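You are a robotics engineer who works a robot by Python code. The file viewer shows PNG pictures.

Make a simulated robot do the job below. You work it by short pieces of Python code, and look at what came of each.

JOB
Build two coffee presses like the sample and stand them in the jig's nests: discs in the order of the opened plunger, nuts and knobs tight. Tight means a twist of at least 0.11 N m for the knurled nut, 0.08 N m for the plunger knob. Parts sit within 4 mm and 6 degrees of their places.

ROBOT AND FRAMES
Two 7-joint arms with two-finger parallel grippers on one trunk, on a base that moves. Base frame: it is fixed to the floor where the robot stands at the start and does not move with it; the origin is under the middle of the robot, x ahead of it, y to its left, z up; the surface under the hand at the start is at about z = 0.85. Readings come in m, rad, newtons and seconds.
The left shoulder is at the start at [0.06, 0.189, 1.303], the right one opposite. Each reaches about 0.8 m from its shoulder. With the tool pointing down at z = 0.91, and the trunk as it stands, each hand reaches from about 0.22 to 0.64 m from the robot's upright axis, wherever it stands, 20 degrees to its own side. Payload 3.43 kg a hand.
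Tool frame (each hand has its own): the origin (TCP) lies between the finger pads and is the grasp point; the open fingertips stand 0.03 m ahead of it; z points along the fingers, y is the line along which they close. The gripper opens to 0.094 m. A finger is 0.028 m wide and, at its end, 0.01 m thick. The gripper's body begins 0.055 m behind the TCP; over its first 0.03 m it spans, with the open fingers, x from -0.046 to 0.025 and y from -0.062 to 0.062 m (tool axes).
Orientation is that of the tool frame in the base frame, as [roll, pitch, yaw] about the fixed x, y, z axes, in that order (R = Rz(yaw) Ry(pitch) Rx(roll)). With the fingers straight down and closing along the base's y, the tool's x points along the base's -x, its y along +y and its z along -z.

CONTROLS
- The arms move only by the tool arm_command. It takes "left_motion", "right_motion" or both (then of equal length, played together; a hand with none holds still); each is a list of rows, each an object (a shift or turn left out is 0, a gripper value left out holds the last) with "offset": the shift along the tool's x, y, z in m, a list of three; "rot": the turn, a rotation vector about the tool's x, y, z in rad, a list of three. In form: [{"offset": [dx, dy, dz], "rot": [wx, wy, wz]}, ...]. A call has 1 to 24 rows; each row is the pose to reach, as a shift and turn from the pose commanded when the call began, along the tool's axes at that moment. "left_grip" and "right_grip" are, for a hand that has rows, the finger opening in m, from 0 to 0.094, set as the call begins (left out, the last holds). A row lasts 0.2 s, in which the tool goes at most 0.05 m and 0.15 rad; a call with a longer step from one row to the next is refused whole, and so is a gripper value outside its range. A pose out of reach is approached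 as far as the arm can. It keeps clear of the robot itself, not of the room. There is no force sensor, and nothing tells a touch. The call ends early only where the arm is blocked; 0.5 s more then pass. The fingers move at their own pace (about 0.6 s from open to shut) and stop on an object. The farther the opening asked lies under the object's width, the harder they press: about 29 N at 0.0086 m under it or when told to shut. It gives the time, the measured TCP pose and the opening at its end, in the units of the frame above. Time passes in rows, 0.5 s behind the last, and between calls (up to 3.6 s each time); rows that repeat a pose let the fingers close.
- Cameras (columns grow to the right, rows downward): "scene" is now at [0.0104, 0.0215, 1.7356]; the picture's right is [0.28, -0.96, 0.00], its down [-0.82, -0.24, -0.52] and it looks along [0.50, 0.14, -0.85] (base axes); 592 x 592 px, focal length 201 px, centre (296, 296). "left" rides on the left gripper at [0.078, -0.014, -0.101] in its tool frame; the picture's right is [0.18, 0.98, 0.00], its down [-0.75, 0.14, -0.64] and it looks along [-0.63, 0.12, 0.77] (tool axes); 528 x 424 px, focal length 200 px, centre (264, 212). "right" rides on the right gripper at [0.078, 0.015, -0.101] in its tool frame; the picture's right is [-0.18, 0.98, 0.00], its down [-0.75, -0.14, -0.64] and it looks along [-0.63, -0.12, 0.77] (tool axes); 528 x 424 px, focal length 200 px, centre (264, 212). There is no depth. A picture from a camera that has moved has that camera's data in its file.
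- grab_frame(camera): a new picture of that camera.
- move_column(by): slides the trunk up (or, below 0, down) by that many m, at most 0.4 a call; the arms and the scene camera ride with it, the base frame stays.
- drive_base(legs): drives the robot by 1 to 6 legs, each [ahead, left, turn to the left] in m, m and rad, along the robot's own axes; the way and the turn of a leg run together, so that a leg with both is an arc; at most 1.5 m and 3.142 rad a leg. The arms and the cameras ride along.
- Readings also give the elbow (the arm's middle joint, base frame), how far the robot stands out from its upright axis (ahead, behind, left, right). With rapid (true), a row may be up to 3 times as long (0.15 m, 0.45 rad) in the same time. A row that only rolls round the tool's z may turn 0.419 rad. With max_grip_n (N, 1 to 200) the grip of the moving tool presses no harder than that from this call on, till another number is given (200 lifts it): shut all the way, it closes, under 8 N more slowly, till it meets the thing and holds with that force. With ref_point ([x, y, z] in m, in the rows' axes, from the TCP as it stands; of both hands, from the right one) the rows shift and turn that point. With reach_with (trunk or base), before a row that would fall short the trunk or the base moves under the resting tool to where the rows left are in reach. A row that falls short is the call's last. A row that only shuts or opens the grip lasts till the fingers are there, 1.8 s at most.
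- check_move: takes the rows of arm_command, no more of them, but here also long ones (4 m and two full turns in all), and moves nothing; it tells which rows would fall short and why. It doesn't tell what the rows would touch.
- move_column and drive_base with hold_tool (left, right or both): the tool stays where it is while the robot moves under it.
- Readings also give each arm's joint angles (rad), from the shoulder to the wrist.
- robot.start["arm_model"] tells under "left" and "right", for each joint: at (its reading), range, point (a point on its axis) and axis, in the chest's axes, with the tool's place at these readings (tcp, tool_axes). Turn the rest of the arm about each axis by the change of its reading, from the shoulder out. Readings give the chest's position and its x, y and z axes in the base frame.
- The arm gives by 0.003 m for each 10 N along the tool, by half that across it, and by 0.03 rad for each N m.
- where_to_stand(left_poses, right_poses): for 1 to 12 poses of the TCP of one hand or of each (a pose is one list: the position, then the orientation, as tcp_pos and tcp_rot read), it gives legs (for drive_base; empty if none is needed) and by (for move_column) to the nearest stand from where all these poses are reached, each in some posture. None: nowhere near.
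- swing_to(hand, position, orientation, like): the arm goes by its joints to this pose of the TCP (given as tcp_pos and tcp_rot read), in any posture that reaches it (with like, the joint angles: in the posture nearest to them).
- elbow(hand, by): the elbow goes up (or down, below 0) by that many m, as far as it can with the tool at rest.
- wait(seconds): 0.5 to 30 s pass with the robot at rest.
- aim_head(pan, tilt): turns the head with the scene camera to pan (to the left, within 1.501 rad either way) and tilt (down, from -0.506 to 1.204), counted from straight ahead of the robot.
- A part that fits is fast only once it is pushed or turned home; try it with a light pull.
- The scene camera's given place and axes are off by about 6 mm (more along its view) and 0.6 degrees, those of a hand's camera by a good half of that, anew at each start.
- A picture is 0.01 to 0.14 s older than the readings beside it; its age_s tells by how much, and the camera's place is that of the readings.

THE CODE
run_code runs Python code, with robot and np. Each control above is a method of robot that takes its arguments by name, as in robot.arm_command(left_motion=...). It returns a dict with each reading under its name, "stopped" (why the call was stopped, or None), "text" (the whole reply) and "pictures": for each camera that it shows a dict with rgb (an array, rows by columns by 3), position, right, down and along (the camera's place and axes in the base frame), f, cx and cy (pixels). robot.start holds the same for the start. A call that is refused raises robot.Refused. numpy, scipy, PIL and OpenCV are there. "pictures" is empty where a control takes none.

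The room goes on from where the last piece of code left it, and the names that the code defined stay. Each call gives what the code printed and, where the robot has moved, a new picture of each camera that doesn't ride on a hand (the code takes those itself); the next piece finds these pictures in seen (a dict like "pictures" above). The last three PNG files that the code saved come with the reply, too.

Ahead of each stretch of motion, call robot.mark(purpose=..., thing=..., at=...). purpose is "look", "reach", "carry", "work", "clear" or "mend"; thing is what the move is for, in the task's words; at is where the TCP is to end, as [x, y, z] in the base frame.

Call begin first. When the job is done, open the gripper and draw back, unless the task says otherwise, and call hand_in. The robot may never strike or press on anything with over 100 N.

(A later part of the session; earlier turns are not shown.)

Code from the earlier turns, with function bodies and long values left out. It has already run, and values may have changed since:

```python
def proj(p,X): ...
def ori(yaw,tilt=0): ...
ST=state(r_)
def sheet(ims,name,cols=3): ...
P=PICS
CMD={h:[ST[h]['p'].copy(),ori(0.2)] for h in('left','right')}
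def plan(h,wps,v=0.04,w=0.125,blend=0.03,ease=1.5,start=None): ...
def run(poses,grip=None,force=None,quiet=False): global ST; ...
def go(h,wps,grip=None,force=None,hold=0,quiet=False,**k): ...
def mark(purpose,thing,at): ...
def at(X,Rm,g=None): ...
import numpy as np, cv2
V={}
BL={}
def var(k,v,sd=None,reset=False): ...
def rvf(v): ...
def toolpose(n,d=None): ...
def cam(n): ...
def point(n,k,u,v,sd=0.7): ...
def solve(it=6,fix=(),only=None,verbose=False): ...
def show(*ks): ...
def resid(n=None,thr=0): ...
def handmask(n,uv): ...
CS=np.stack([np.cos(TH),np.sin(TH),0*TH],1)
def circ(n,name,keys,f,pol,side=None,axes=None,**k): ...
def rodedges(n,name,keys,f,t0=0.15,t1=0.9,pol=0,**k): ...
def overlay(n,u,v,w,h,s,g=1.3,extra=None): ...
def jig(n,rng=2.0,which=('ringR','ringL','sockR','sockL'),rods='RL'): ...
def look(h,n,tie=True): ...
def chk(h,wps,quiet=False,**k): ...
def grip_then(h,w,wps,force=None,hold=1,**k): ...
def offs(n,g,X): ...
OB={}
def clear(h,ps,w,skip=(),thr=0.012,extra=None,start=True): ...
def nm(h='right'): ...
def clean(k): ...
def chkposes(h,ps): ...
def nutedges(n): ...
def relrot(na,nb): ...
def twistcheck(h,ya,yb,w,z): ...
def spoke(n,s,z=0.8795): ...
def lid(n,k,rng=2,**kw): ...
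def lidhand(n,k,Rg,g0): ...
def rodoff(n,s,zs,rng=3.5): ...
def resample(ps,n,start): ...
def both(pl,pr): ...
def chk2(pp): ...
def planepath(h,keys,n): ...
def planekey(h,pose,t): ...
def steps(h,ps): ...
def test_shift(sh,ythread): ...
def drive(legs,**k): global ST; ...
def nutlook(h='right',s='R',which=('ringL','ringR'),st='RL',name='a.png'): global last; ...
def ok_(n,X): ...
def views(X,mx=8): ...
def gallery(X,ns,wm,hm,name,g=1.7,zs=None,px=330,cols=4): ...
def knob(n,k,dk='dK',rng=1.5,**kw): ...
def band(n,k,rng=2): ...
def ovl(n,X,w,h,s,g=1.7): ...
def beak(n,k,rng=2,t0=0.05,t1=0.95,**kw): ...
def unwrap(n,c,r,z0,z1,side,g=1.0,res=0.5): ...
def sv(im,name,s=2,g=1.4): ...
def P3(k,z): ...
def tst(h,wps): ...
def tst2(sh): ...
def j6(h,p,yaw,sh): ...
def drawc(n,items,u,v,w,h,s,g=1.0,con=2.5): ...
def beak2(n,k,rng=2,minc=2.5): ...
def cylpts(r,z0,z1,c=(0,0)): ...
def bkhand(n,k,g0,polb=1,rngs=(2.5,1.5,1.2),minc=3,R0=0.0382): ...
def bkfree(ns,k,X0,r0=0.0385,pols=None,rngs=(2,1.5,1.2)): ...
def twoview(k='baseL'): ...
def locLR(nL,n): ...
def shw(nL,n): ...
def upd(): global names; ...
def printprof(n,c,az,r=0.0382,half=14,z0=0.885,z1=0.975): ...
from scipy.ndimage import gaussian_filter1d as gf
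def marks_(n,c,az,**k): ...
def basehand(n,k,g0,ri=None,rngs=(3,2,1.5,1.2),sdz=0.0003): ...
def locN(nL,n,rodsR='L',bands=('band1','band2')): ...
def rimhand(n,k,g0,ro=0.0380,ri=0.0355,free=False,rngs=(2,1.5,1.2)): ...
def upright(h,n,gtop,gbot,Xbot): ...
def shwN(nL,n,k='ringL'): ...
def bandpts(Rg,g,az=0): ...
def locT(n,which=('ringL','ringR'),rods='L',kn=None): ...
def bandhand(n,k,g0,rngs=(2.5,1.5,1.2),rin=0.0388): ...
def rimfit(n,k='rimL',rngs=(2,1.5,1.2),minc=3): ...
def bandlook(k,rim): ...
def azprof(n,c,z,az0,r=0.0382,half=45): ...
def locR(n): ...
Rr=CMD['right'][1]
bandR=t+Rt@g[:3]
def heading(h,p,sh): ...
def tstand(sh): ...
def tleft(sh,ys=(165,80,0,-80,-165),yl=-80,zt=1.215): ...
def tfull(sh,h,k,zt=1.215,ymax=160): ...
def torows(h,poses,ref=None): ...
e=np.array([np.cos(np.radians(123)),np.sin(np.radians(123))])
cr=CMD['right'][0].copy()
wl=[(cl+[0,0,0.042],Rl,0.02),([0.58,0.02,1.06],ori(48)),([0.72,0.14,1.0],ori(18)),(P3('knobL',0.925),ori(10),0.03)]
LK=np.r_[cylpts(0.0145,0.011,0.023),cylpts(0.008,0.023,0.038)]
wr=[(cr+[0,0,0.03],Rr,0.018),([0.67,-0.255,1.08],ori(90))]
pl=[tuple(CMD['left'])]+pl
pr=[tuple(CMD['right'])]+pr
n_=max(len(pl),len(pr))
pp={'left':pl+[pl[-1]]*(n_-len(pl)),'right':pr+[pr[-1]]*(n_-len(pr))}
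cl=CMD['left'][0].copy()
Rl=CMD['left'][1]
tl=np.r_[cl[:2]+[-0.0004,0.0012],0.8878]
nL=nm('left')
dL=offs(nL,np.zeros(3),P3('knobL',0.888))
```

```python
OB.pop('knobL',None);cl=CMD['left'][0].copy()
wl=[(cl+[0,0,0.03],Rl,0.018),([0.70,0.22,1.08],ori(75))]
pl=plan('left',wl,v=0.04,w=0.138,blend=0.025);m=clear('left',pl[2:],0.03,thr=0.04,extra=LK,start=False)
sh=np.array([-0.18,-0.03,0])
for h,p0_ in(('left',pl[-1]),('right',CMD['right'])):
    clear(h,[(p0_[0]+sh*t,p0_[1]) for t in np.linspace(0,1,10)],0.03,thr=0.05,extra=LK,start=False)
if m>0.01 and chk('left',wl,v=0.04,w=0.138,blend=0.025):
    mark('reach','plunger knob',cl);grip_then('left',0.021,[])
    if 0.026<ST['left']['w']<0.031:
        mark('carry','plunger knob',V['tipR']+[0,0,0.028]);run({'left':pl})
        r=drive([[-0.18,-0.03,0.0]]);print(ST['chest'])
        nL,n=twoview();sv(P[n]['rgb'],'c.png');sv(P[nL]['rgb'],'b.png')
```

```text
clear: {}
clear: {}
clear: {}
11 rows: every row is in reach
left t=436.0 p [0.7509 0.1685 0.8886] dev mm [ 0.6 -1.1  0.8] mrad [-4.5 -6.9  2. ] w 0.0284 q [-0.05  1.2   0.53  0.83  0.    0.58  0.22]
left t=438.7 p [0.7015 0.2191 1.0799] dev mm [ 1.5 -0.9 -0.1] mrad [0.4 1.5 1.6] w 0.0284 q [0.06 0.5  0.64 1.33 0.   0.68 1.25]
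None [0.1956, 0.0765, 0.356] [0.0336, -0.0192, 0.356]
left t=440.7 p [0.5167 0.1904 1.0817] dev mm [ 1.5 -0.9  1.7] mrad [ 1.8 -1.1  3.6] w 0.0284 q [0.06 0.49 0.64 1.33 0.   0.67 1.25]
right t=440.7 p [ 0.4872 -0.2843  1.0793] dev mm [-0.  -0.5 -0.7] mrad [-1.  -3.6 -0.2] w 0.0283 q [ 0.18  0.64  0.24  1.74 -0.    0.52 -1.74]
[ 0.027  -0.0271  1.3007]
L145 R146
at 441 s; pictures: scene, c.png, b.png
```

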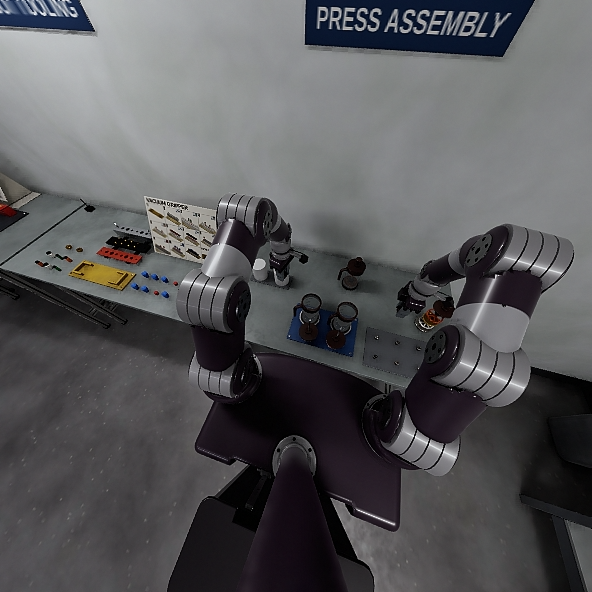

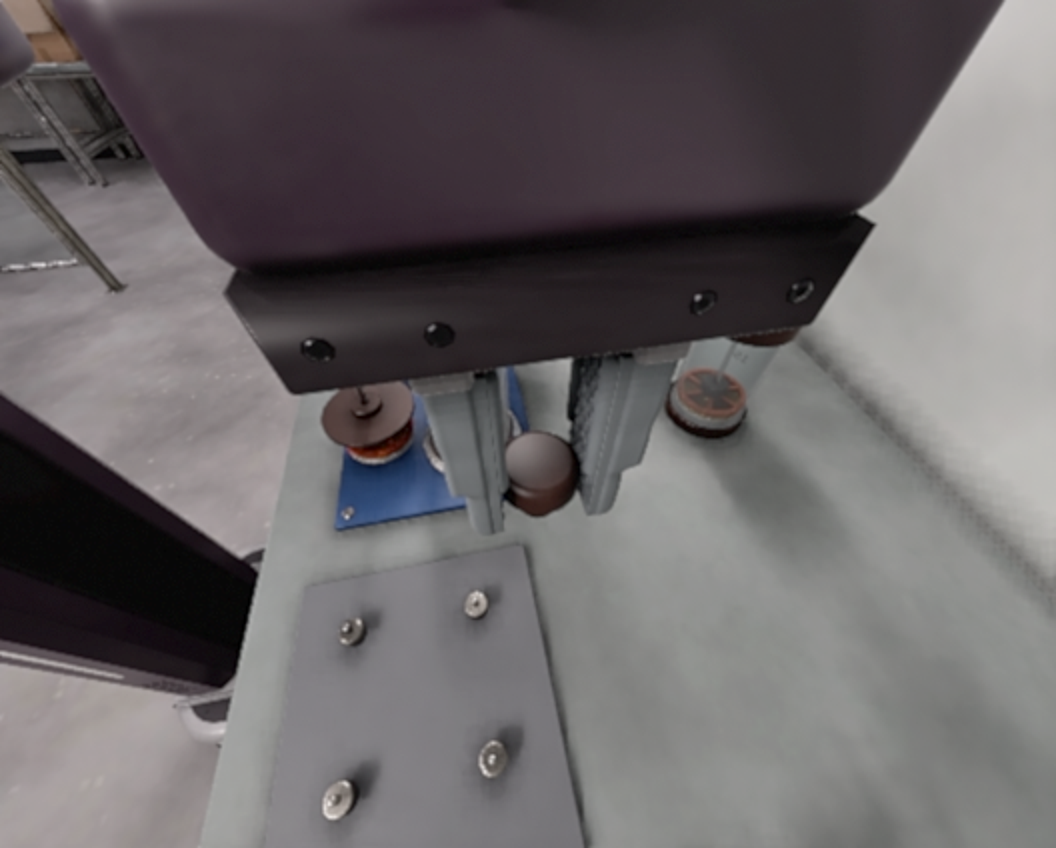

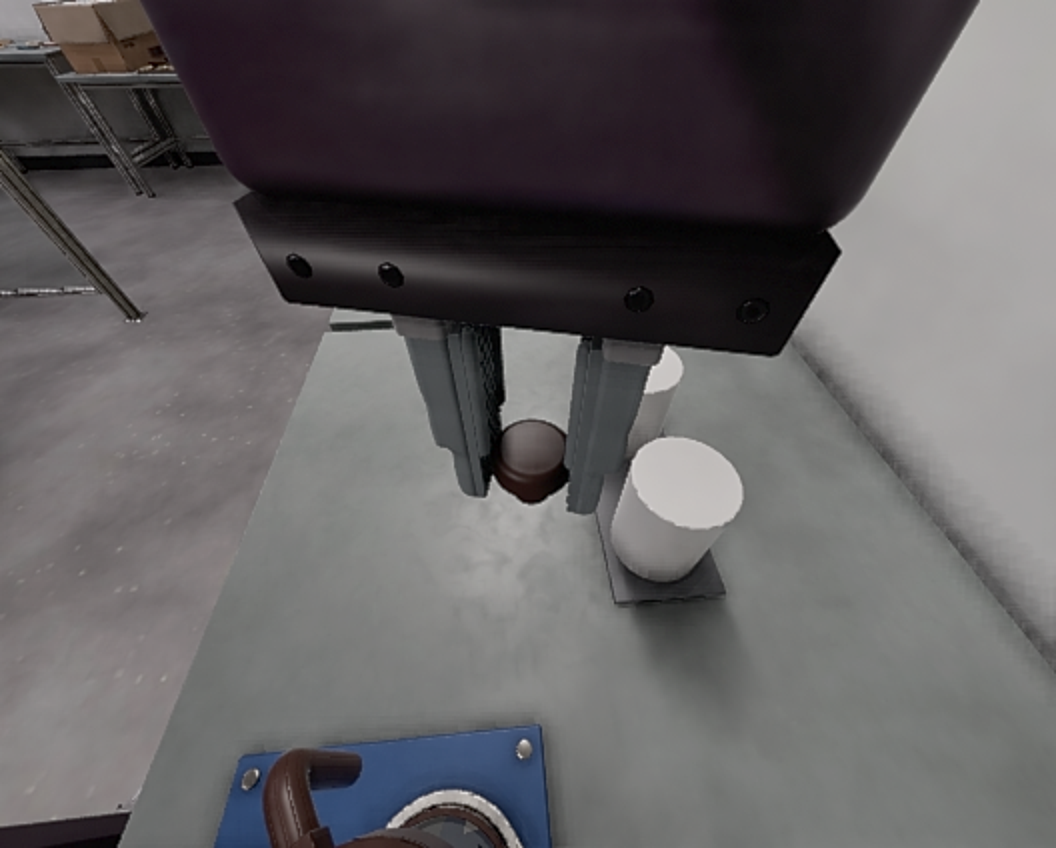

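```python
def knobhand(n,k,g0,rngs=(2,1.5,1.2),sdz=0.0003,minc=6):
    """V[k]=[centre of the stem's bottom in tool frame, tilt y, tilt x]"""
    clean(k);var(k,np.r_[g0,0,0],[0.001,0.0007,sdz,0.015,0.008],reset=True);n2=n+'h';P[n2]=dict(P[n]);var('d_'+n2,np.zeros(6),1e-7);t,Rt=toolpose(n2)
    for kk in list(BL):
        if kk[0]==n2: del BL[kk]
    def f(g,dz,r):
        A=Rt@rvf([g[4],g[3],0])@ori(0).T;return t+Rt@g[:3]+A[:,2]*dz,r,A
    for rng in rngs:
        circ(n2,'tf',[k],lambda g:f(g,0.0259,0.0139),-1,rng=rng,minc=minc,mask=False,sel=CS[:,0]>0.72,neff=6)
        circ(n2,'sb',[k],lambda g:f(g,0.0,KS[0]),-1,rng=rng,minc=minc,mask=False,sel=CS[:,0]<-0.8,neff=4)
        circ(n2,'cb',[k],lambda g:f(g,KS[1],0.0143),-1,rng=rng,minc=minc,mask=False,sel=(CS[:,0]<-0.55)&(CS[:,0]>-0.88),neff=4)
        solve(4,only=[k])
    show(k);return V[k].copy()
KS=[0.0075,0.0155]
for n_,kk in(('R139','knobR'),('L144','knobL')):
    t,Rt=toolpose(n_);print(n_,'expected',np.round(Rt.T@(P3(kk,0.851)-t)*1e3,2))
ims=[]
for n_,g0 in(('R139',[-0.0003,-0.0007,0.0375]),('R146',[-0.0003,0,0.0375]),('L144',[0.001,-0.0003,0.0375]),('L145',[0.001,0,0.0375])):
    knobhand(n_,'hk'+n_,g0);resid(n_+'h');ims.append(overlay(n_+'h',267,236 if n_[0]=='R' else 231,64,64,12,1.8))
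sheet(ims,'a.png',2)
```

```text
R139 expected [-0.28 -0.78 37.54]
L144 expected [ 0.89 -0.43 37.53]
hkR139 [ 0.6 -0.6 37.1 10.6  1.4] +- [ 0.2  0.2  0.3 10.   7.6]
('R139h', 'tf', 'e') 17 rms 1.09 
('R139h', 'sb', 'e') 14 rms 0.78 
('R139h', 'cb', 'e') 8 rms 0.99 
hkR146 [-0.1 -0.1 37.1  9.4  0.9] +- [ 0.2  0.2  0.3 10.2  7.6]
('R146h', 'tf', 'e') 11 rms 2.78 
('R146h', 'sb', 'e') 15 rms 0.70 
('R146h', 'cb', 'e') 12 rms 1.05 
hkL144 [ 1.1 -0.5 37.5 -0.  -0.4] +- [ 0.4  0.3  0.3 14.6  7.9]
('L144h', 'tf', 'e') 17 rms 0.24 
hkL145 [ 1.6  0.1 37.2  5.  -0.1] +- [ 0.2  0.2  0.3 10.3  7.5]
('L145h', 'tf', 'e') 17 rms 0.85 
('L145h', 'sb', 'e') 15 rms 0.60 
('L145h', 'cb', 'e') 12 rms 1.06
at 441 s; pictures: a.png
```

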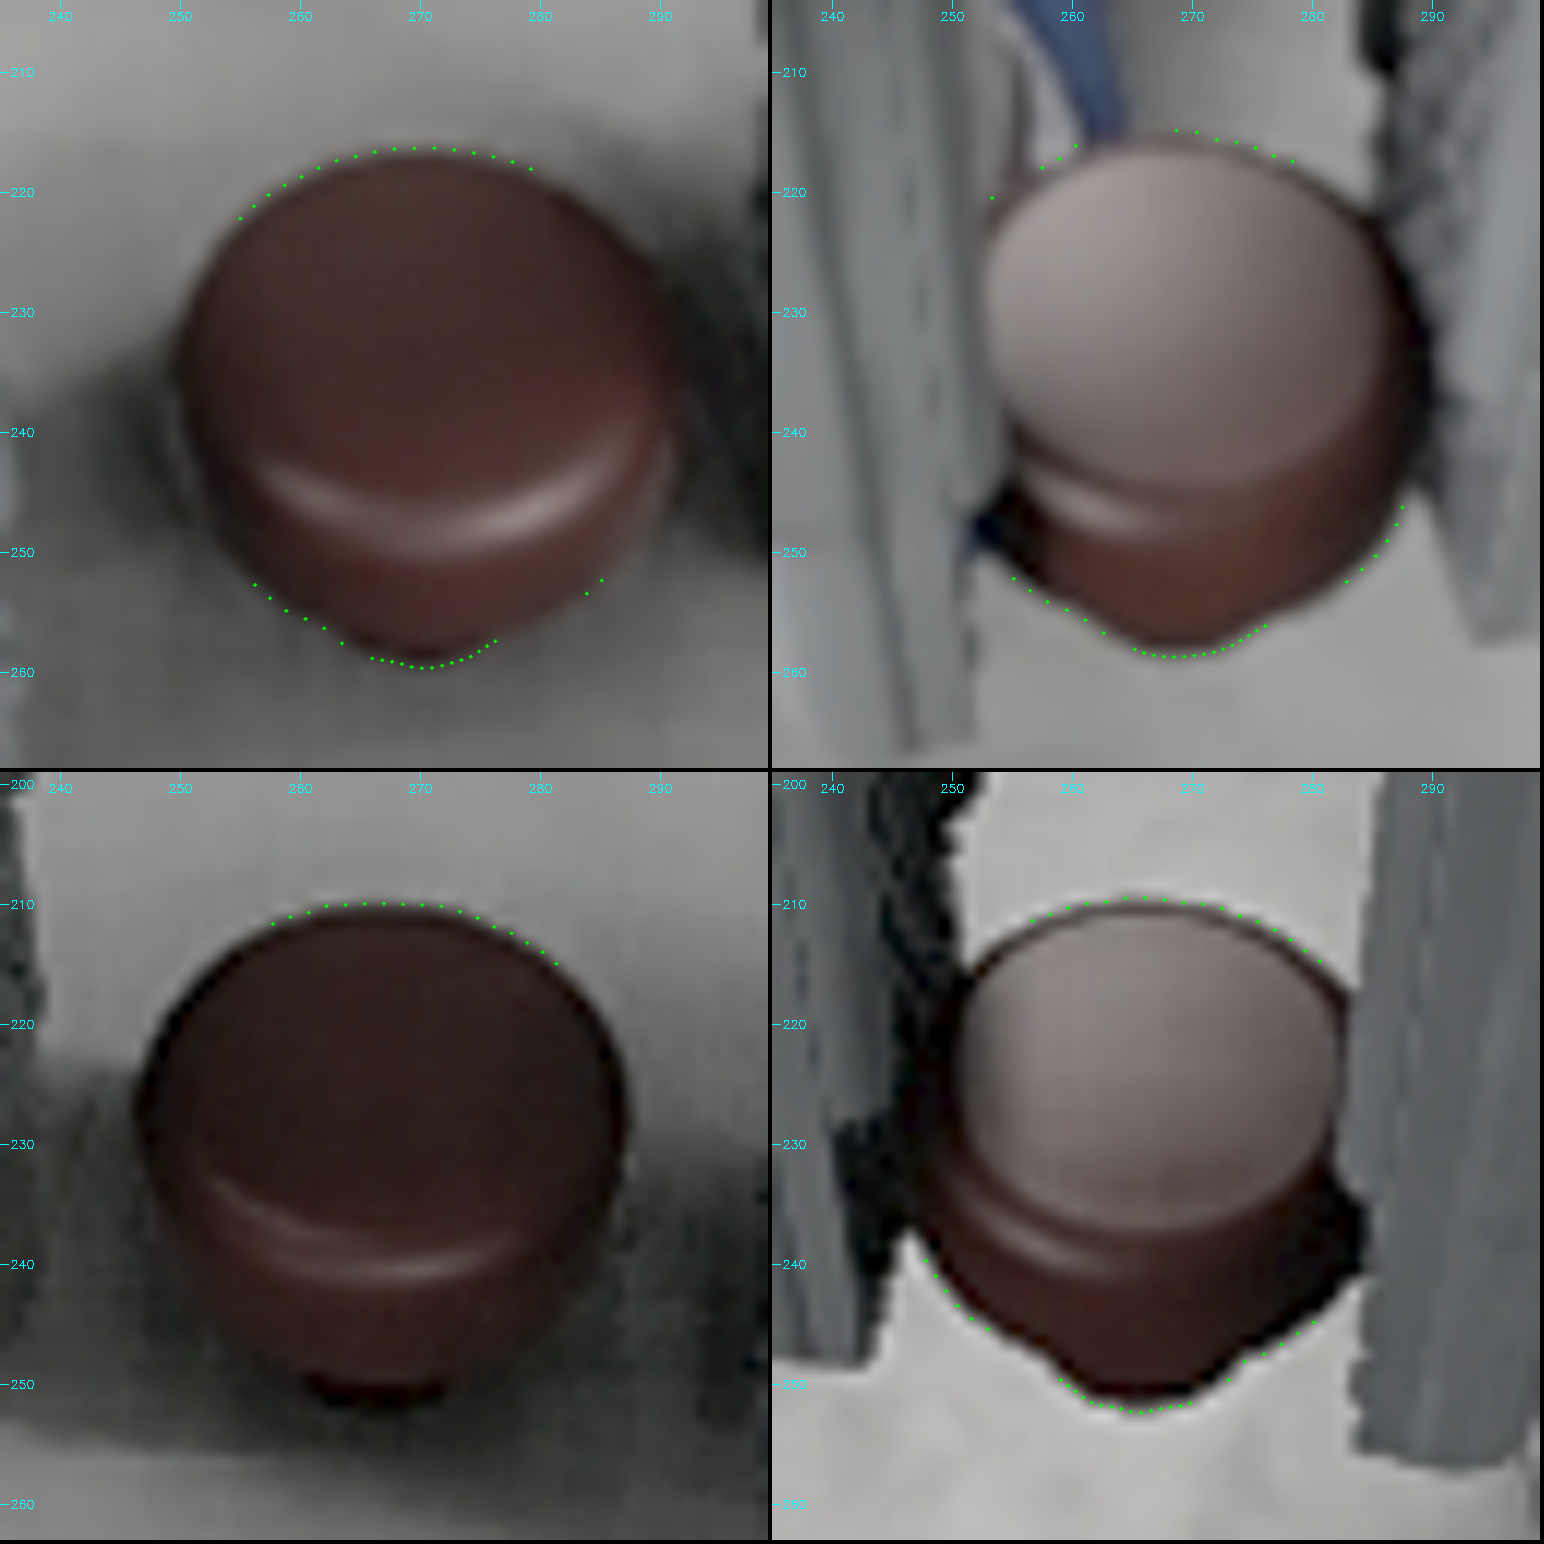

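```python
gK={'right':np.array([-0.0007,0.00005,0.0373]),'left':np.array([0.0008,0.00005,0.0374])}
HD={h:heading(h,V['tip'+s],np.zeros(3)) for h,s in(('right','R'),('left','L'))};print(HD)
h='right';YA=HD[h]+162;pe=at(V['tipR']+[0,0,0.008],ori(YA),gK[h])
wps=[([0.41,-0.16,1.085],ori(YA-30)),(pe[0],pe[1],0.02)]
ps=plan(h,wps,v=0.035,w=0.138,blend=0.03);m=clear(h,ps,0.03,thr=0.04,extra=LK)
if m>0.005 and chk(h,wps,v=0.035,w=0.138,blend=0.03):
    mark('carry','plunger knob',pe[0]-[0,0,0.012]);go(h,wps,v=0.035,w=0.138,blend=0.03)
    nL,n=twoview();sv(P[n]['rgb'],'c.png')
```

```text
{'right': np.float64(24.519831959562552), 'left': np.float64(-24.56009757522613)}
clear: {'finger-rodR': (np.float64(16.9), 12), 'load-rodR': (np.float64(6.8), 13)}
14 rows: every row is in reach
right t=443.9 p [ 0.3736 -0.0873  1.0716] dev mm [ 2.7 -0.3 -0.2] mrad [-1.2 -3.2 -0.8] w 0.0283 q [-0.42  0.42  0.39  2.06 -0.01  0.26 -2.82]
L147 R148
at 444 s; pictures: scene, c.png
```

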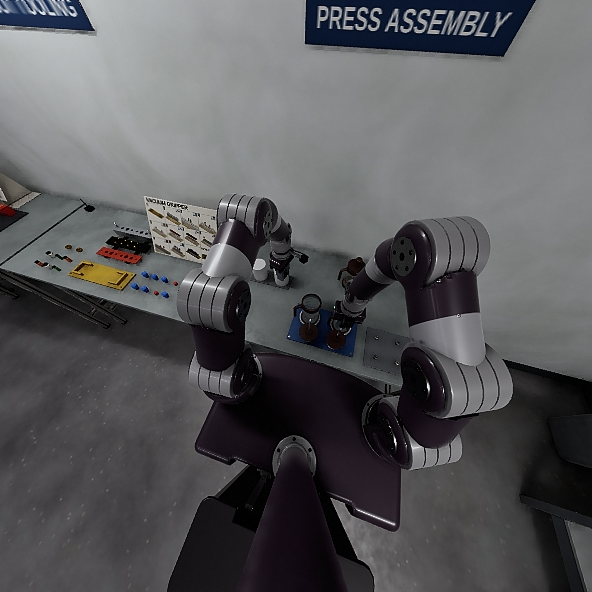

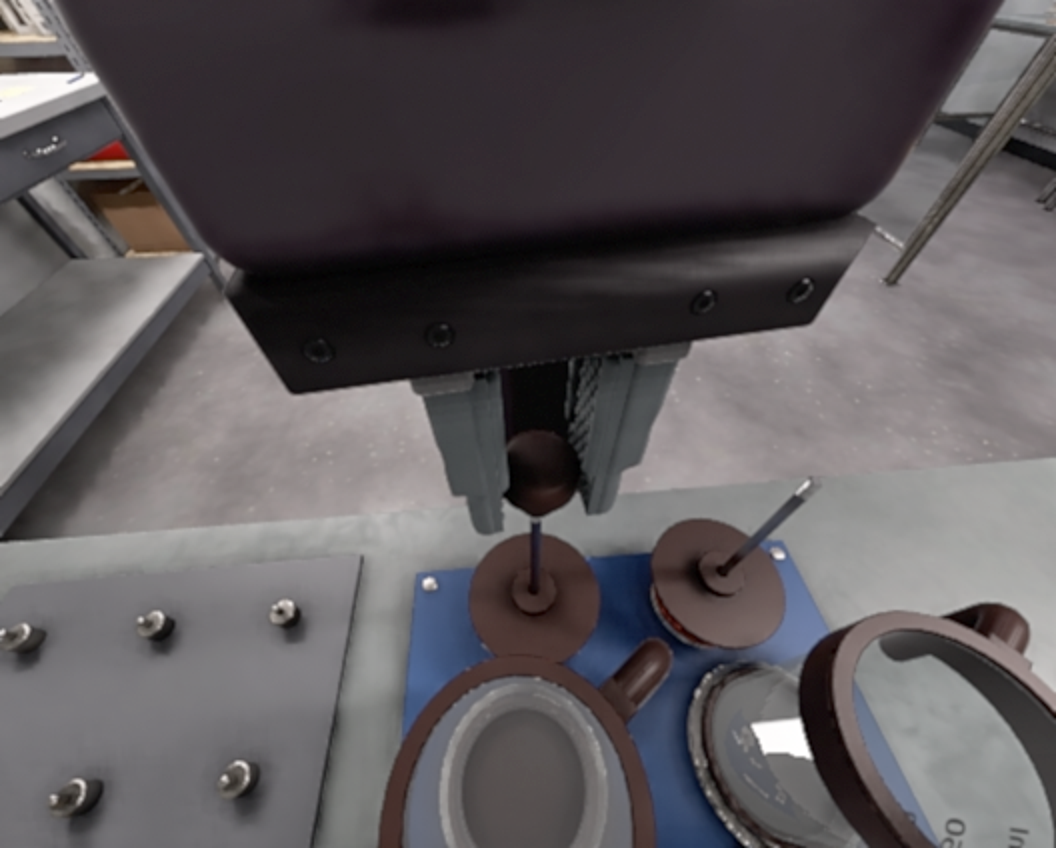

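```python
print({k:np.round(v,4).tolist() for k,v in V.items() if not k.startswith(('d_','G_','nf_','h','rm','fb','m_'))})
print([k for k in BL if k[0] in('R2','R0')][:60])
```

```text
{'sFL': [0.3404, 0.111, 0.8605], 'sFR': [0.3429, -0.1645, 0.8598], 'sBL': [0.5063, 0.1122, 0.8602], 'sBR': [0.5087, -0.1636, 0.8601], 'tipR': [0.3703, -0.0872, 1.0265], 'tipL': [0.3696, 0.0332, 1.0264], 'footR': [0.3704, -0.0873, 0.8663], 'footL': [0.3695, 0.0329, 0.866], 'pegW1': [0.4465, -0.2656, 0.8777], 'pegG1': [0.3566, -0.2674, 0.8763], 'pegG2': [0.4476, -0.3556, 0.8783], 'pegO1': [0.357, -0.3561, 0.88], 'pegO2': [0.4495, -0.4483, 0.8752], 'nutRt': [0.6092, -0.3671, 0.8611], 'nutLt': [0.5409, 0.2074, 0.8603], 'lid1h': [0.4228, 0.2495, 0.8733], 'lid2h': [0.6254, 0.0685, 0.8751], 'eb_left': [0.2083], 'eb_right': [0.4724], 'eb_scene': [0.0933], 'ringR': [0.4605, -0.1011], 'ringL': [0.4591, 0.0489], 'ringd': [0.8646, 0.0477, 0.0428], 'sockR': [0.3704, -0.0869], 'sockL': [0.3693, 0.033], 'sockd': [0.863, 0.0257], 'rodr': [0.0027], 'W1': [0.4468, -0.2662], 'G1': [0.3569, -0.2669], 'G2': [0.4476, -0.356], 'O1': [0.3577, -0.3569], 'O2': [0.4487, -0.4462], 'W2': [0.3584, -0.4467], 'dW': [0.875, 0.0046, 0.0324], 'dG': [0.8739, 0.0034, 0.0329], 'dO': [0.8761, 0.0055, 0.0337], 'pad': [0.0141, 0.0294, 0.001], 'nutR': [0.6076, -0.3669], 'nutL': [0.5409, 0.2065], 'dN': [0.8616, 0.011, 0.0127], 'stR': [0.3705, -0.0866], 'stL': [0.3691, 0.0322], 'dS': [0.8798, 0.0334], 'lid1': [0.4227, 0.25], 'lid2': [0.6264, 0.0688], 'dF': [0.866, 0.0416, 0.8746, 0.013], 'knobL': [0.7507, 0.1684], 'knobR': [0.7608, -0.2832], 'dK': [0.8769, 0.01, 0.0149, 0.0081], 'baseL': [0.7615, 0.0696], 'baseR': [0.657, -0.248], 'dB': [0.8652, 0.0148, 0.0419], 'band1': [0.6272, 0.2452], 'band2': [0.6262, 0.3649], 'dH': [0.9514, 0.0232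, 0.0417, 0.0344], 'bk1': [0.7142, -0.3848], 'bk2': [0.7173, -0.5032], 'dBk': [0.9913, 0.14, 0.0382], 'smp': [0.7137, -0.1046], 'baseL2': [0.7608, 0.0679], 'dB2': [0.8653, 0.0137, 0.0422], 'rimL': [0.4585, 0.0484, 1.002, 0.038], 'bsR': [0.4605, -0.1011], 'rimR': [0.4615, -0.1014, 1.0022, 0.038]}
[('R0', 'sFL', 'pt'), ('R0', 'sBL', 'pt'), ('R0', 'sFR', 'pt'), ('R0', 'footR', 'pt'), ('R0', 'footL', 'pt'), ('R0', 'tipR', 'pt'), ('R0', 'pegW1', 'pt'), ('R0', 'pegG1', 'pt'), ('R0', 'pegG2', 'pt'), ('R0', 'pegO1', 'pt'), ('R0', 'pegO2', 'pt'), ('R0', 'lid2h', 'pt'), ('R2', 'sFL', 'pt'), ('R2', 'sFR', 'pt'), ('R2', 'sBR', 'pt'), ('R2', 'sBL', 'pt'), ('R2', 'footR', 'pt'), ('R2', 'footL', 'pt'), ('R2', 'lid1h', 'pt'), ('R2', 'nutLt', 'pt'), ('R2', 'tipR', 'pt'), ('R2', 'tipL', 'pt'), ('R2', 'pegW1', 'pt'), ('R2', 'nutRt', 'pt'), ('R2', 'pegG2', 'pt'), ('R0', 'ringRo', 'e'), ('R0', 'ringRi', 'e'), ('R0', 'ringLo', 'e'), ('R0', 'ringLi', 'e'), ('R0', 'sockR', 'e'), ('R0', 'sockL', 'e'), ('R0', 'rodR1', 'e'), ('R0', 'rodR-1', 'e'), ('R0', 'rodL1', 'e'), ('R0', 'rodL-1', 'e'), ('R2', 'ringRo', 'e'), ('R2', 'ringRi', 'e'), ('R2', 'ringLo', 'e'), ('R2', 'ringLi', 'e'), ('R2', 'sockR', 'e'), ('R2', 'sockL', 'e'), ('R2', 'rodR1', 'e'), ('R2', 'rodR-1', 'e'), ('R2', 'rodL1', 'e'), ('R2', 'rodL-1', 'e'), ('R0', 'W1t', 'e'), ('R0', 'G1t', 'e'), ('R0', 'G2t', 'e'), ('R0', 'O1t', 'e'), ('R0', 'O2t', 'e'), ('R2', 'G1t', 'e'), ('R2', 'G2t', 'e'), ('R2', 'G2b', 'e'), ('R2', 'pad11', 'pt'), ('R2', 'pad-11', 'pt'), ('R2', 'pad1-1', 'pt'), ('R2', 'pad-1-1', 'pt'), ('R2', 'cmd', 'c'), ('R2', 'W1t', 'e'), ('R2', 'W1b', 'e')]
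at 444 s; pictures: none, as the robot has not moved
```

```python
def screws(n,ks=('sFL','sFR','sBL','sBR'),rad=5):
    p=P[n];cm=cam(n);out=[]
    for k in ks:
        if (V[k]-cm['position'])@cm['along']<0.05: continue
        u=proj(cm,V[k])
        if not(8<u[0]<520 and 8<u[1]<416) or not handmask(n,np.array([u]))[0]: continue
        sc=200/((V[k]-cm['position'])@cm['along']);r=int(np.ceil(0.0065*sc*1.3))+2
        x0,y0=int(u[0])-r,int(u[1])-r
        if x0<0 or y0<0: continue
        w=p['rgb'][y0:y0+2*r+1,x0:x0+2*r+1].astype(float);b=w[...,2]-w[...,0];lum=w.mean(2)
        ring=np.r_[b[0],b[-1],b[:,0],b[:,-1]];bg=np.median(ring)
        if bg<15 or np.mean(ring>0.5*bg)<0.6: continue
        m=np.clip((bg-b)/bg,0,1)*(lum>np.median(lum)*1.05);yy,xx=np.mgrid[:m.shape[0],:m.shape[1]];m*=np.hypot(xx+x0+0.5-u[0],yy+y0+0.5-u[1])<0.0065*sc+1.5
        if m.sum()<5: continue
        c=np.array([(m*xx).sum(),(m*yy).sum()])/m.sum()+[x0+0.5,y0+0.5];point(n,k,c[0],c[1],0.5);out.append((k,np.round(c-u,1)))
    return out
var('dLid',np.array([0.9075,0.0416]),[0.001,0.0002]);var('ldR',V['tipR'][:2].copy(),0.0005);var('ldL',V['tipL'][:2].copy(),0.0005)
def rodtop(n,s,rng=1.5,z0=0.93,z1=1.018,pol=0):
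    rodedges(n,'rod'+s,['foot'+s,'tip'+s,'rodr'],lambda f,t,r:(f,t,r[0]),(z0-0.866)/0.1605,(z1-0.866)/0.1605,pol,rng=rng)
def locK(n,rods='RL',rings=('ringL',)):
    for rng in(3.5,2.5,1.5):
        o=screws(n);jig(n,rng,which=rings,rods=rods)
        for k in rings: BL.pop((n,k+'i','e'),None)
        solve(4,only=['d_'+n])
    print(o)
n='R148';locK(n);resid(n);show('d_'+n)
d=offs(n,gK['right'],V['tipR'])
t,Rt=toolpose(n);Xk=t+Rt@gK['right']
rod=np.array([V['tipR']-[0,0,z] for z in np.arange(0,0.11,0.004)]);rodl=np.array([V['tipL']-[0,0,z] for z in np.arange(0,0.11,0.004)])
it=[(rod,0,(255,0,0)),(rodl,0,(255,0,0)),(Xk,0.0075,(0,255,0)),(np.r_[V['tipR'][:2],0.916],0.013,(255,255,0)),(np.r_[V['tipL'][:2],0.916],0.013,(255,255,0)),(np.r_[V['tipR'][:2],0.9075],0.0416,(255,255,0)),(np.r_[V['tipL'][:2],0.9075],0.0416,(255,255,0)),(np.r_[bandR[:2],1.0055],0.0417,(0,255,255)),(np.r_[bandR[:2],1.0055],0.0344,(0,255,255))]
sheet([drawc(n,it,310,300,230,190,6,con=1.5)],'a.png',1);sheet([overlay(n,310,320,260,200,5,1.5)],'b.png',1)
```

```text
[('sFR', array([-0.2, -0.4]))]
('R148', 'cmd', 'c') 6 rms 0.98 [ 1.8  0.3  0.6  0.4 -1.3  0.4]
('R148', 'sFR', 'pt') 2 rms 0.58 [0.3 0.7]
('R148', 'ringLo', 'e') 24 rms 1.30 
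('R148', 'rodR1', 'e') 26 rms 0.98 
('R148', 'rodR-1', 'e') 7 rms 0.64 
('R148', 'rodL1', 'e') 26 rms 0.81 
('R148', 'rodL-1', 'e') 32 rms 0.50 
d_R148 [-0.5 -0.7  1.3  2.7 -0.2  1.7] +- [0.3 0.2 0.5 1.  1.1 1.1]
part-target mm [2.34 0.45 8.73]  true-cmd mm [2.34 0.45 0.73] mrad [ 1.2 -3.8  1.3]
at 444 s; pictures: a.png, b.png
```

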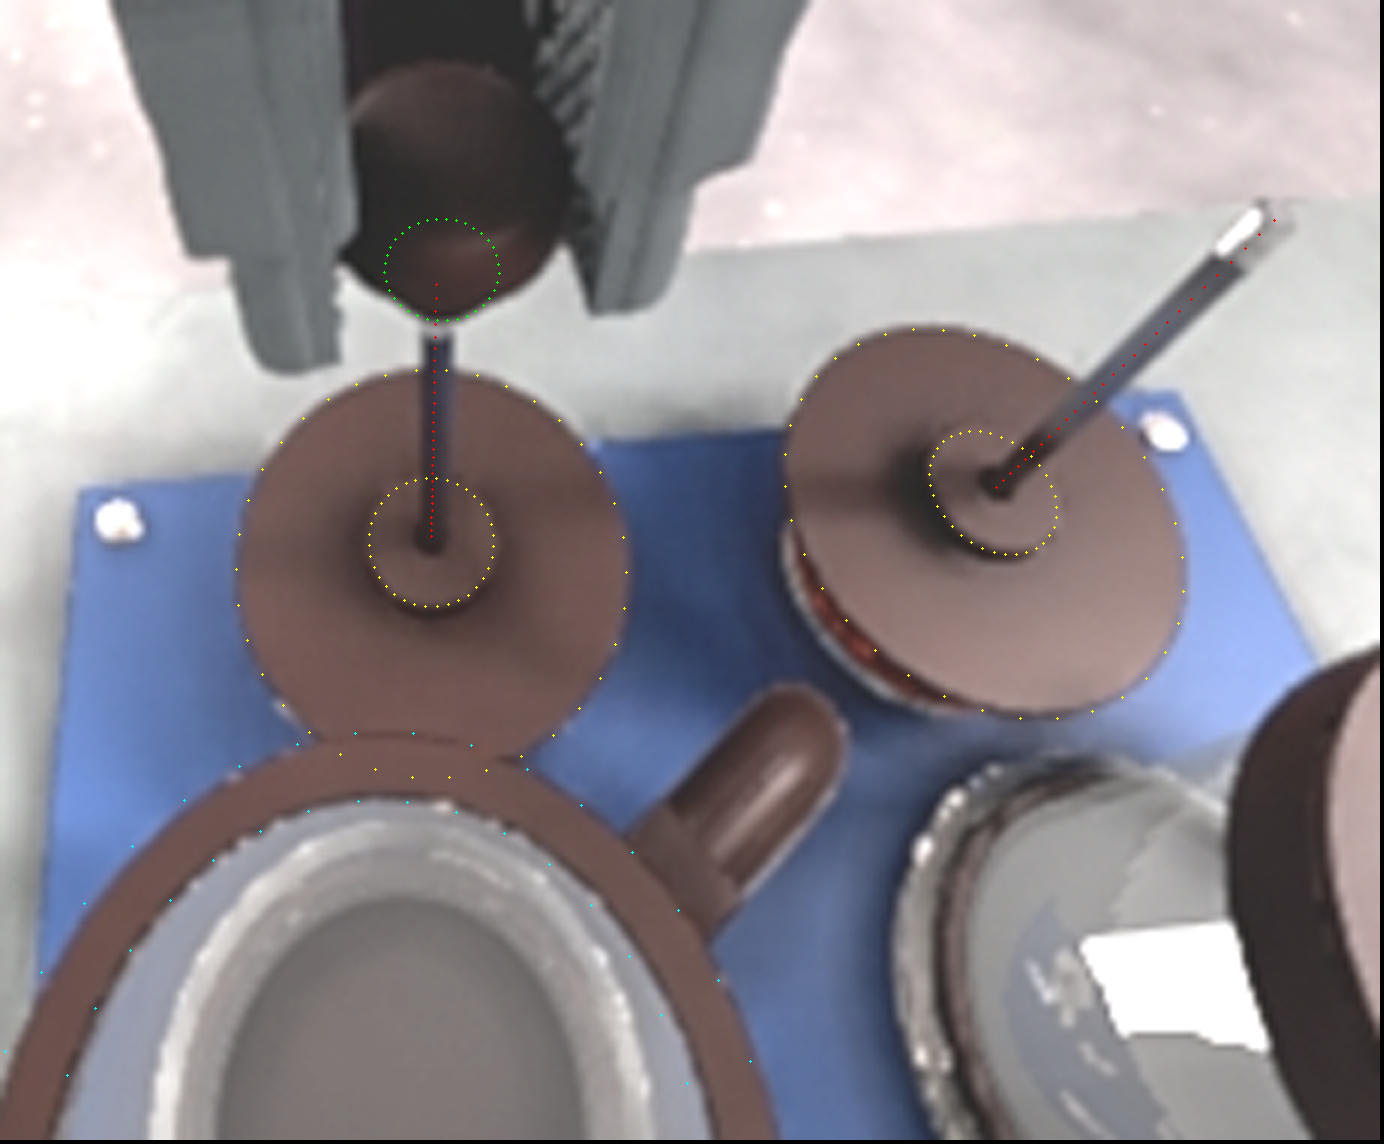

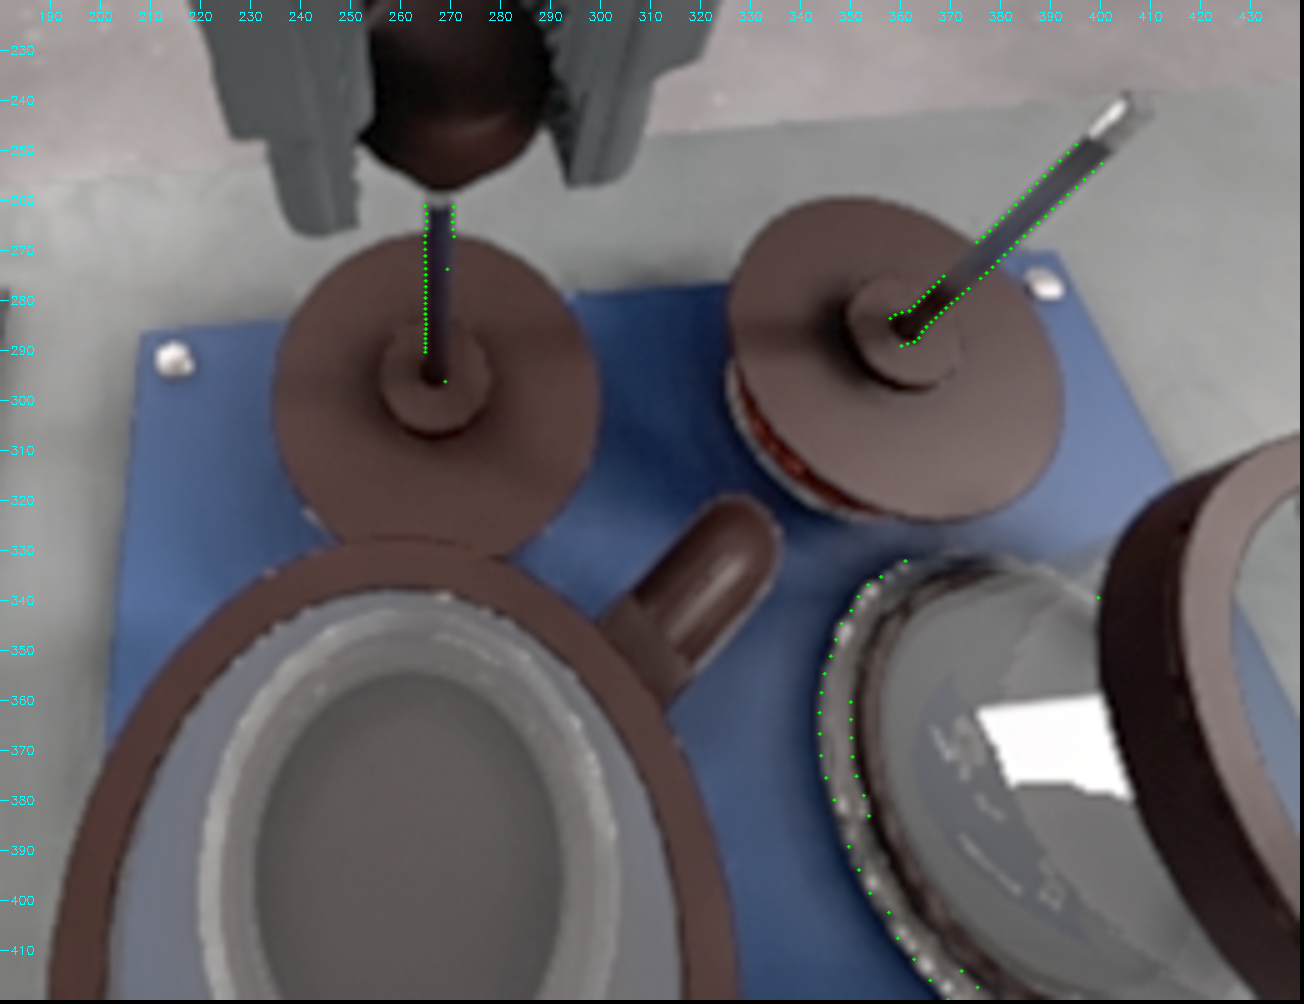

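```python
def thrz(n,s,z0=1.0,z1=1.024):
    cm=cam(n);tip=V['tip'+s];e=cm['position'][:2]-tip[:2];e/=np.linalg.norm(e);lat=np.array([-e[1],e[0]])
    Z=np.arange(z0,z1,0.0001);pr=0
    for a in(-0.5,-0.25,0,0.25,0.5):
        xy=tip[:2]+0.0025*(e*np.cos(a)+lat*np.sin(a));uv=proj(cm,np.c_[np.tile(xy,(len(Z),1)),Z]).astype(np.float32)
        pr=pr+cv2.remap(P[n]['rgb'].astype(np.float32).mean(2),uv[None,:,0]-0.5,uv[None,:,1]-0.5,cv2.INTER_CUBIC)[0]/5
    g=gf(pr,5,order=1);i=np.argmax(g);return round(float(Z[i]),4),round(float(g[i]*10),1)
for n_,s in(('R148','R'),('R148','L'),('L121','L'),('L123','L'),('L134','R'),('L136','R'),('R105','L'),('R130','R'),('R143','R'),('R143','L'),('R2','R'),('R2','L')):
    try: print(n_,s,thrz(n_,s))
    except Exception as e: print(n_,s,e)
```

```text
R148 R (1.0149, 17.7)
R148 L (1.0168, 19.0)
L121 L (1.0161, 12.3)
L123 L (1.0169, 8.7)
L134 R (1.0227, 7.5)
L136 R (1.0229, 8.1)
R105 L (1.0153, 9.8)
R130 R (1.0147, 58.7)
R143 R (1.0156, 25.9)
R143 L (1.0211, 12.1)
R2 R (1.0227, 10.1)
R2 L (1.0231, 14.8)
at 444 s; pictures: none, as the robot has not moved
```

```python
h='right';cr=CMD[h][0].copy();Rr=CMD[h][1]
go(h,[(cr+[-0.0018,-0.0004,-0.0062],Rr,0.003)],blend=0)
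def klook(h,s,rings=('ringL',),pic=True,rods='RL'):
    n=nm(h);look(h,n);locK(n,rods,rings);d=offs(n,gK[h],V['tip'+s]);t,Rt=toolpose(n);Xk=t+Rt@gK[h]
    if pic:
        rod=np.array([V['tip'+s]-[0,0,z] for z in np.arange(0,0.11,0.004)]);u=proj(cam(n),Xk)
        sheet([drawc(n,[(rod,0,(255,0,0)),(Xk,0.0075,(0,255,0))],u[0],u[1]+8,80,100,9,con=1.8)],'a.png',1)
    print(n);return n,d
n,d=klook('right','R')
```

```text
right t=445.4 p [ 0.3696 -0.0889  1.0659] dev mm [ 0.4 -1.5  0.3] mrad [-1.2 -3.2 -0.8] w 0.0283 q [-0.42  0.43  0.41  2.06 -0.01  0.24 -2.81]
[('sFR', array([-0. , -0.3]))]
part-target mm [ 0.18 -0.72  2.32]  true-cmd mm [ 1.98 -0.32  0.52] mrad [ 0.9 -3.  -0.6]
R149
at 445 s; pictures: scene, a.png
```

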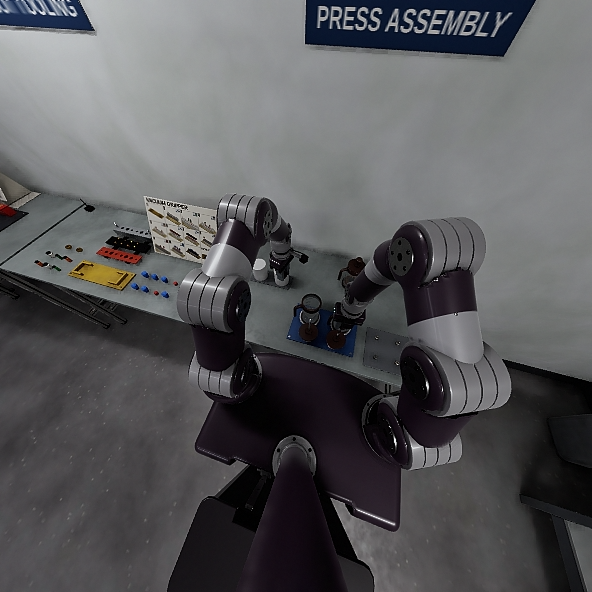

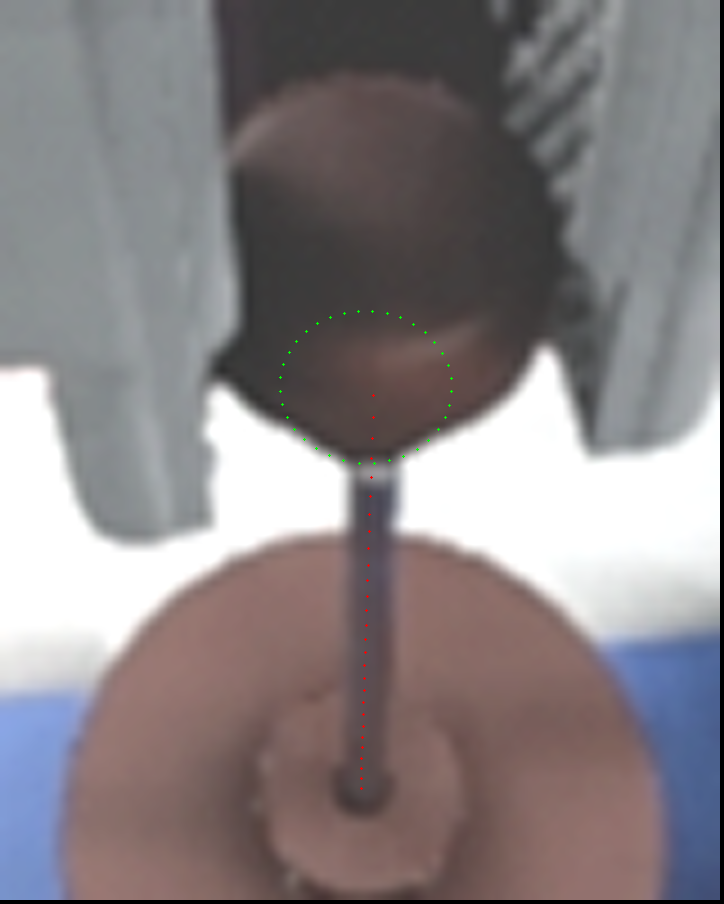

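```python
cr=CMD[h][0].copy()
go(h,[(cr+[-0.0001,0.0006,-0.001],Rr,0.0015),(cr+[-0.0001,0.0006,-0.0055],Rr,0.002)],blend=0)
n,d=klook('right','R');knobhand(n,'hk'+n,gK[h])
```

```text
right t=446.6 p [ 0.3704 -0.0893  1.0588] dev mm [ 1.3 -2.4 -1.3] mrad [-1.2 -3.2 -0.8] w 0.0283 q [-0.42  0.45  0.42  2.05 -0.02  0.22 -2.81]
[('sFR', array([ 0. , -0.2]))]
part-target mm [ 0.04 -0.67 -4.23]  true-cmd mm [ 1.94 -0.87 -0.53] mrad [-0.4 -4.1 -0.8]
R150
hkR150 [ 0.   0.  37.3  5.1 -1.7] +- [ 0.2  0.2  0.3 10.2  7.5]
at 447 s; pictures: scene, a.png
```

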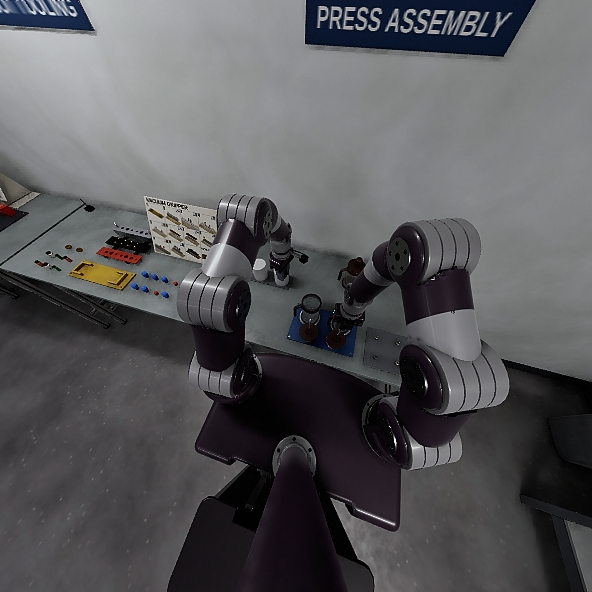

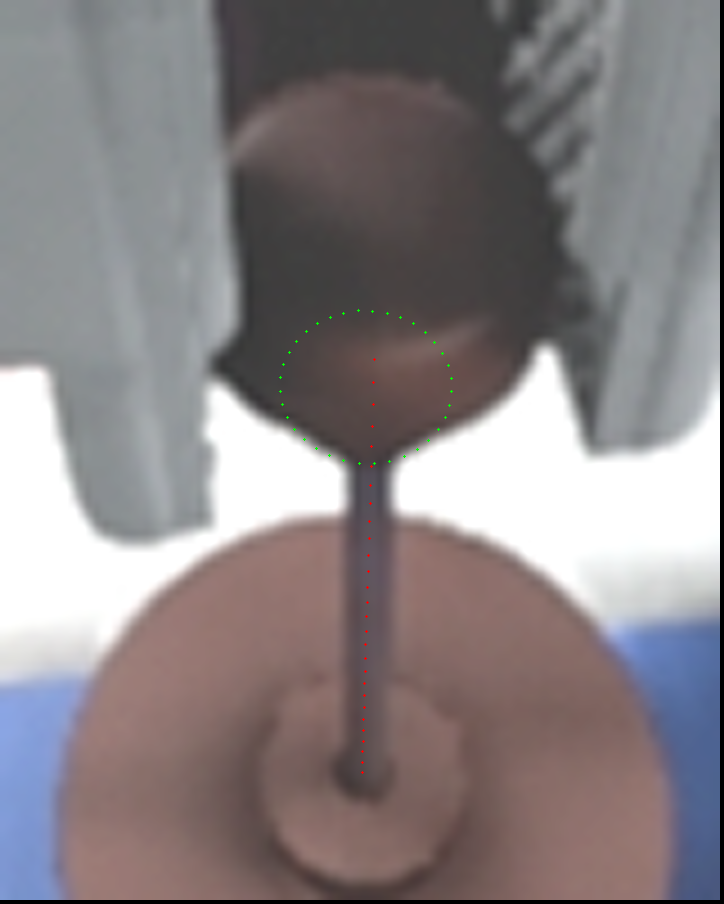

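```python
cr=CMD[h][0].copy()
go(h,[(cr+[0,0.0003,-0.0042],Rr,0.002)],blend=0)
n,d=klook('right','R')
```

```text
right t=447.7 p [ 0.3701 -0.0876  1.0571] dev mm [ 1.  -1.1  1.2] mrad [-1.1 -4.2 -0.8] w 0.0283 q [-0.42  0.45  0.42  2.05 -0.01  0.22 -2.81]
[('sFR', array([-0.2, -0.2]))]
part-target mm [ 0.04 -0.02 -5.48]  true-cmd mm [ 1.94 -0.52  2.42] mrad [ 2.2 -5.7 -0. ]
R151
at 448 s; pictures: scene, a.png
```

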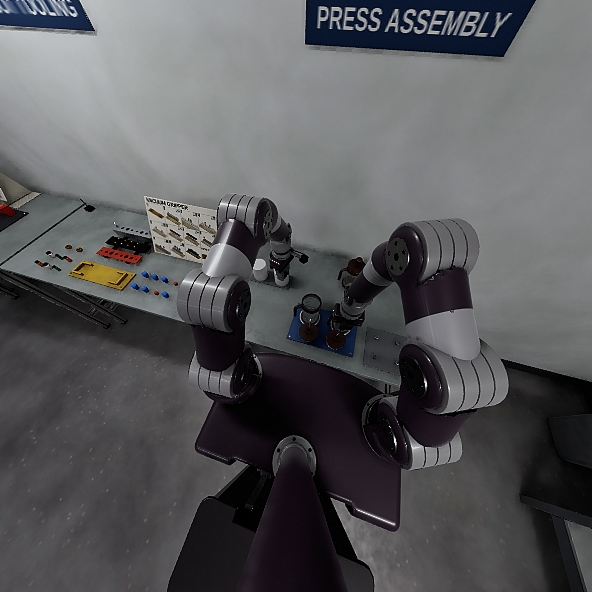

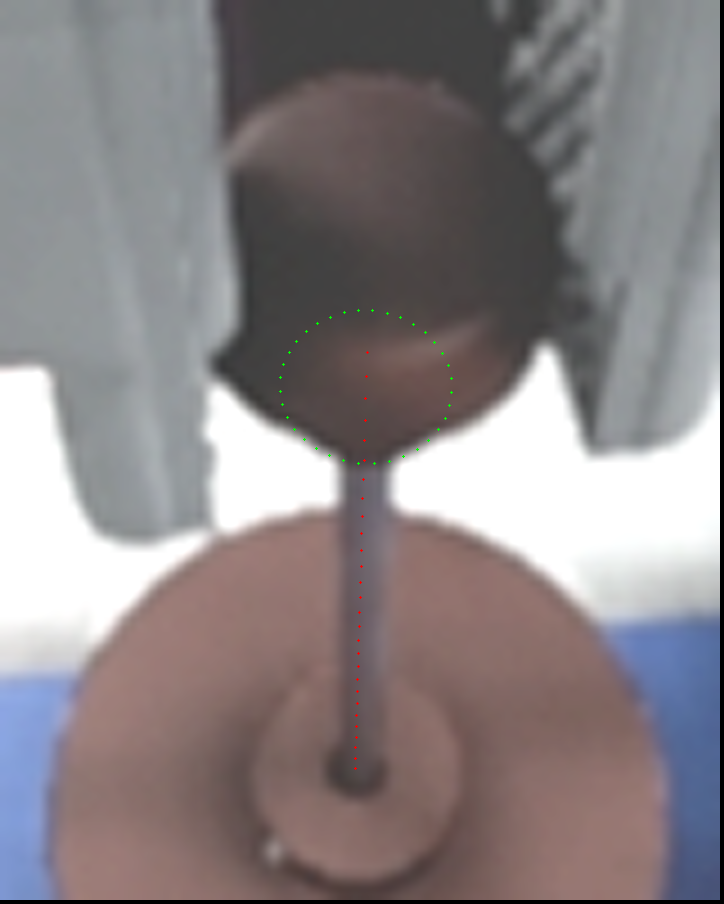

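```python
def roll(h,Xc,g,y0,y1,z0,z1,w=0.40,pre=0):
    n=int(np.ceil(abs(np.radians(y1-y0))/w+1));k=np.arange(n)+0.5;sp=np.minimum(1,np.minimum(k,n-k)/1.2);ts=np.cumsum(sp)/sp.sum()
    return [at(np.r_[Xc[:2],z0+(z1-z0)*t-pre*min(1,t*5)],ori(y0+(y1-y0)*t),g) for t in ts]
g_=np.array([-0.0004,0,0.0373]);XcR=CMD[h][0]+CMD[h][1]@g_;YB=HD[h]-162
ps=roll(h,XcR,g_,YA,YB,XcR[2],XcR[2]-0.0005);print(len(ps),chkposes(h,ps))
clear(h,ps,0.03,thr=0.03,skip=('rodR',))
mark('work','plunger knob',ps[-1][0])
try:
    run({h:ps});n,d=klook('right','R',rings=())
    sv(P[n]['rgb'],'c.png')
except robot.Refused as e: print('refused',e)
```

```text
16 every row is in reach
clear: {}
right t=451.2 p [ 0.3704 -0.0874  1.0563] dev mm [ 1.4 -1.1  0.9] mrad [1.9 1.8 6.9] w 0.0283 q [-0.42  0.42  0.49  2.    0.    0.23  2.82]
[('sFL', array([-0.1,  0.6])), ('sBR', array([ 0.2, -0.5]))]
part-target mm [-0.6  -0.38 -7.42]  true-cmd mm [ 1.2  -0.72  0.98] mrad [0.5 0.4 6.6]
R152
at 451 s; pictures: scene, a.png, c.png
```

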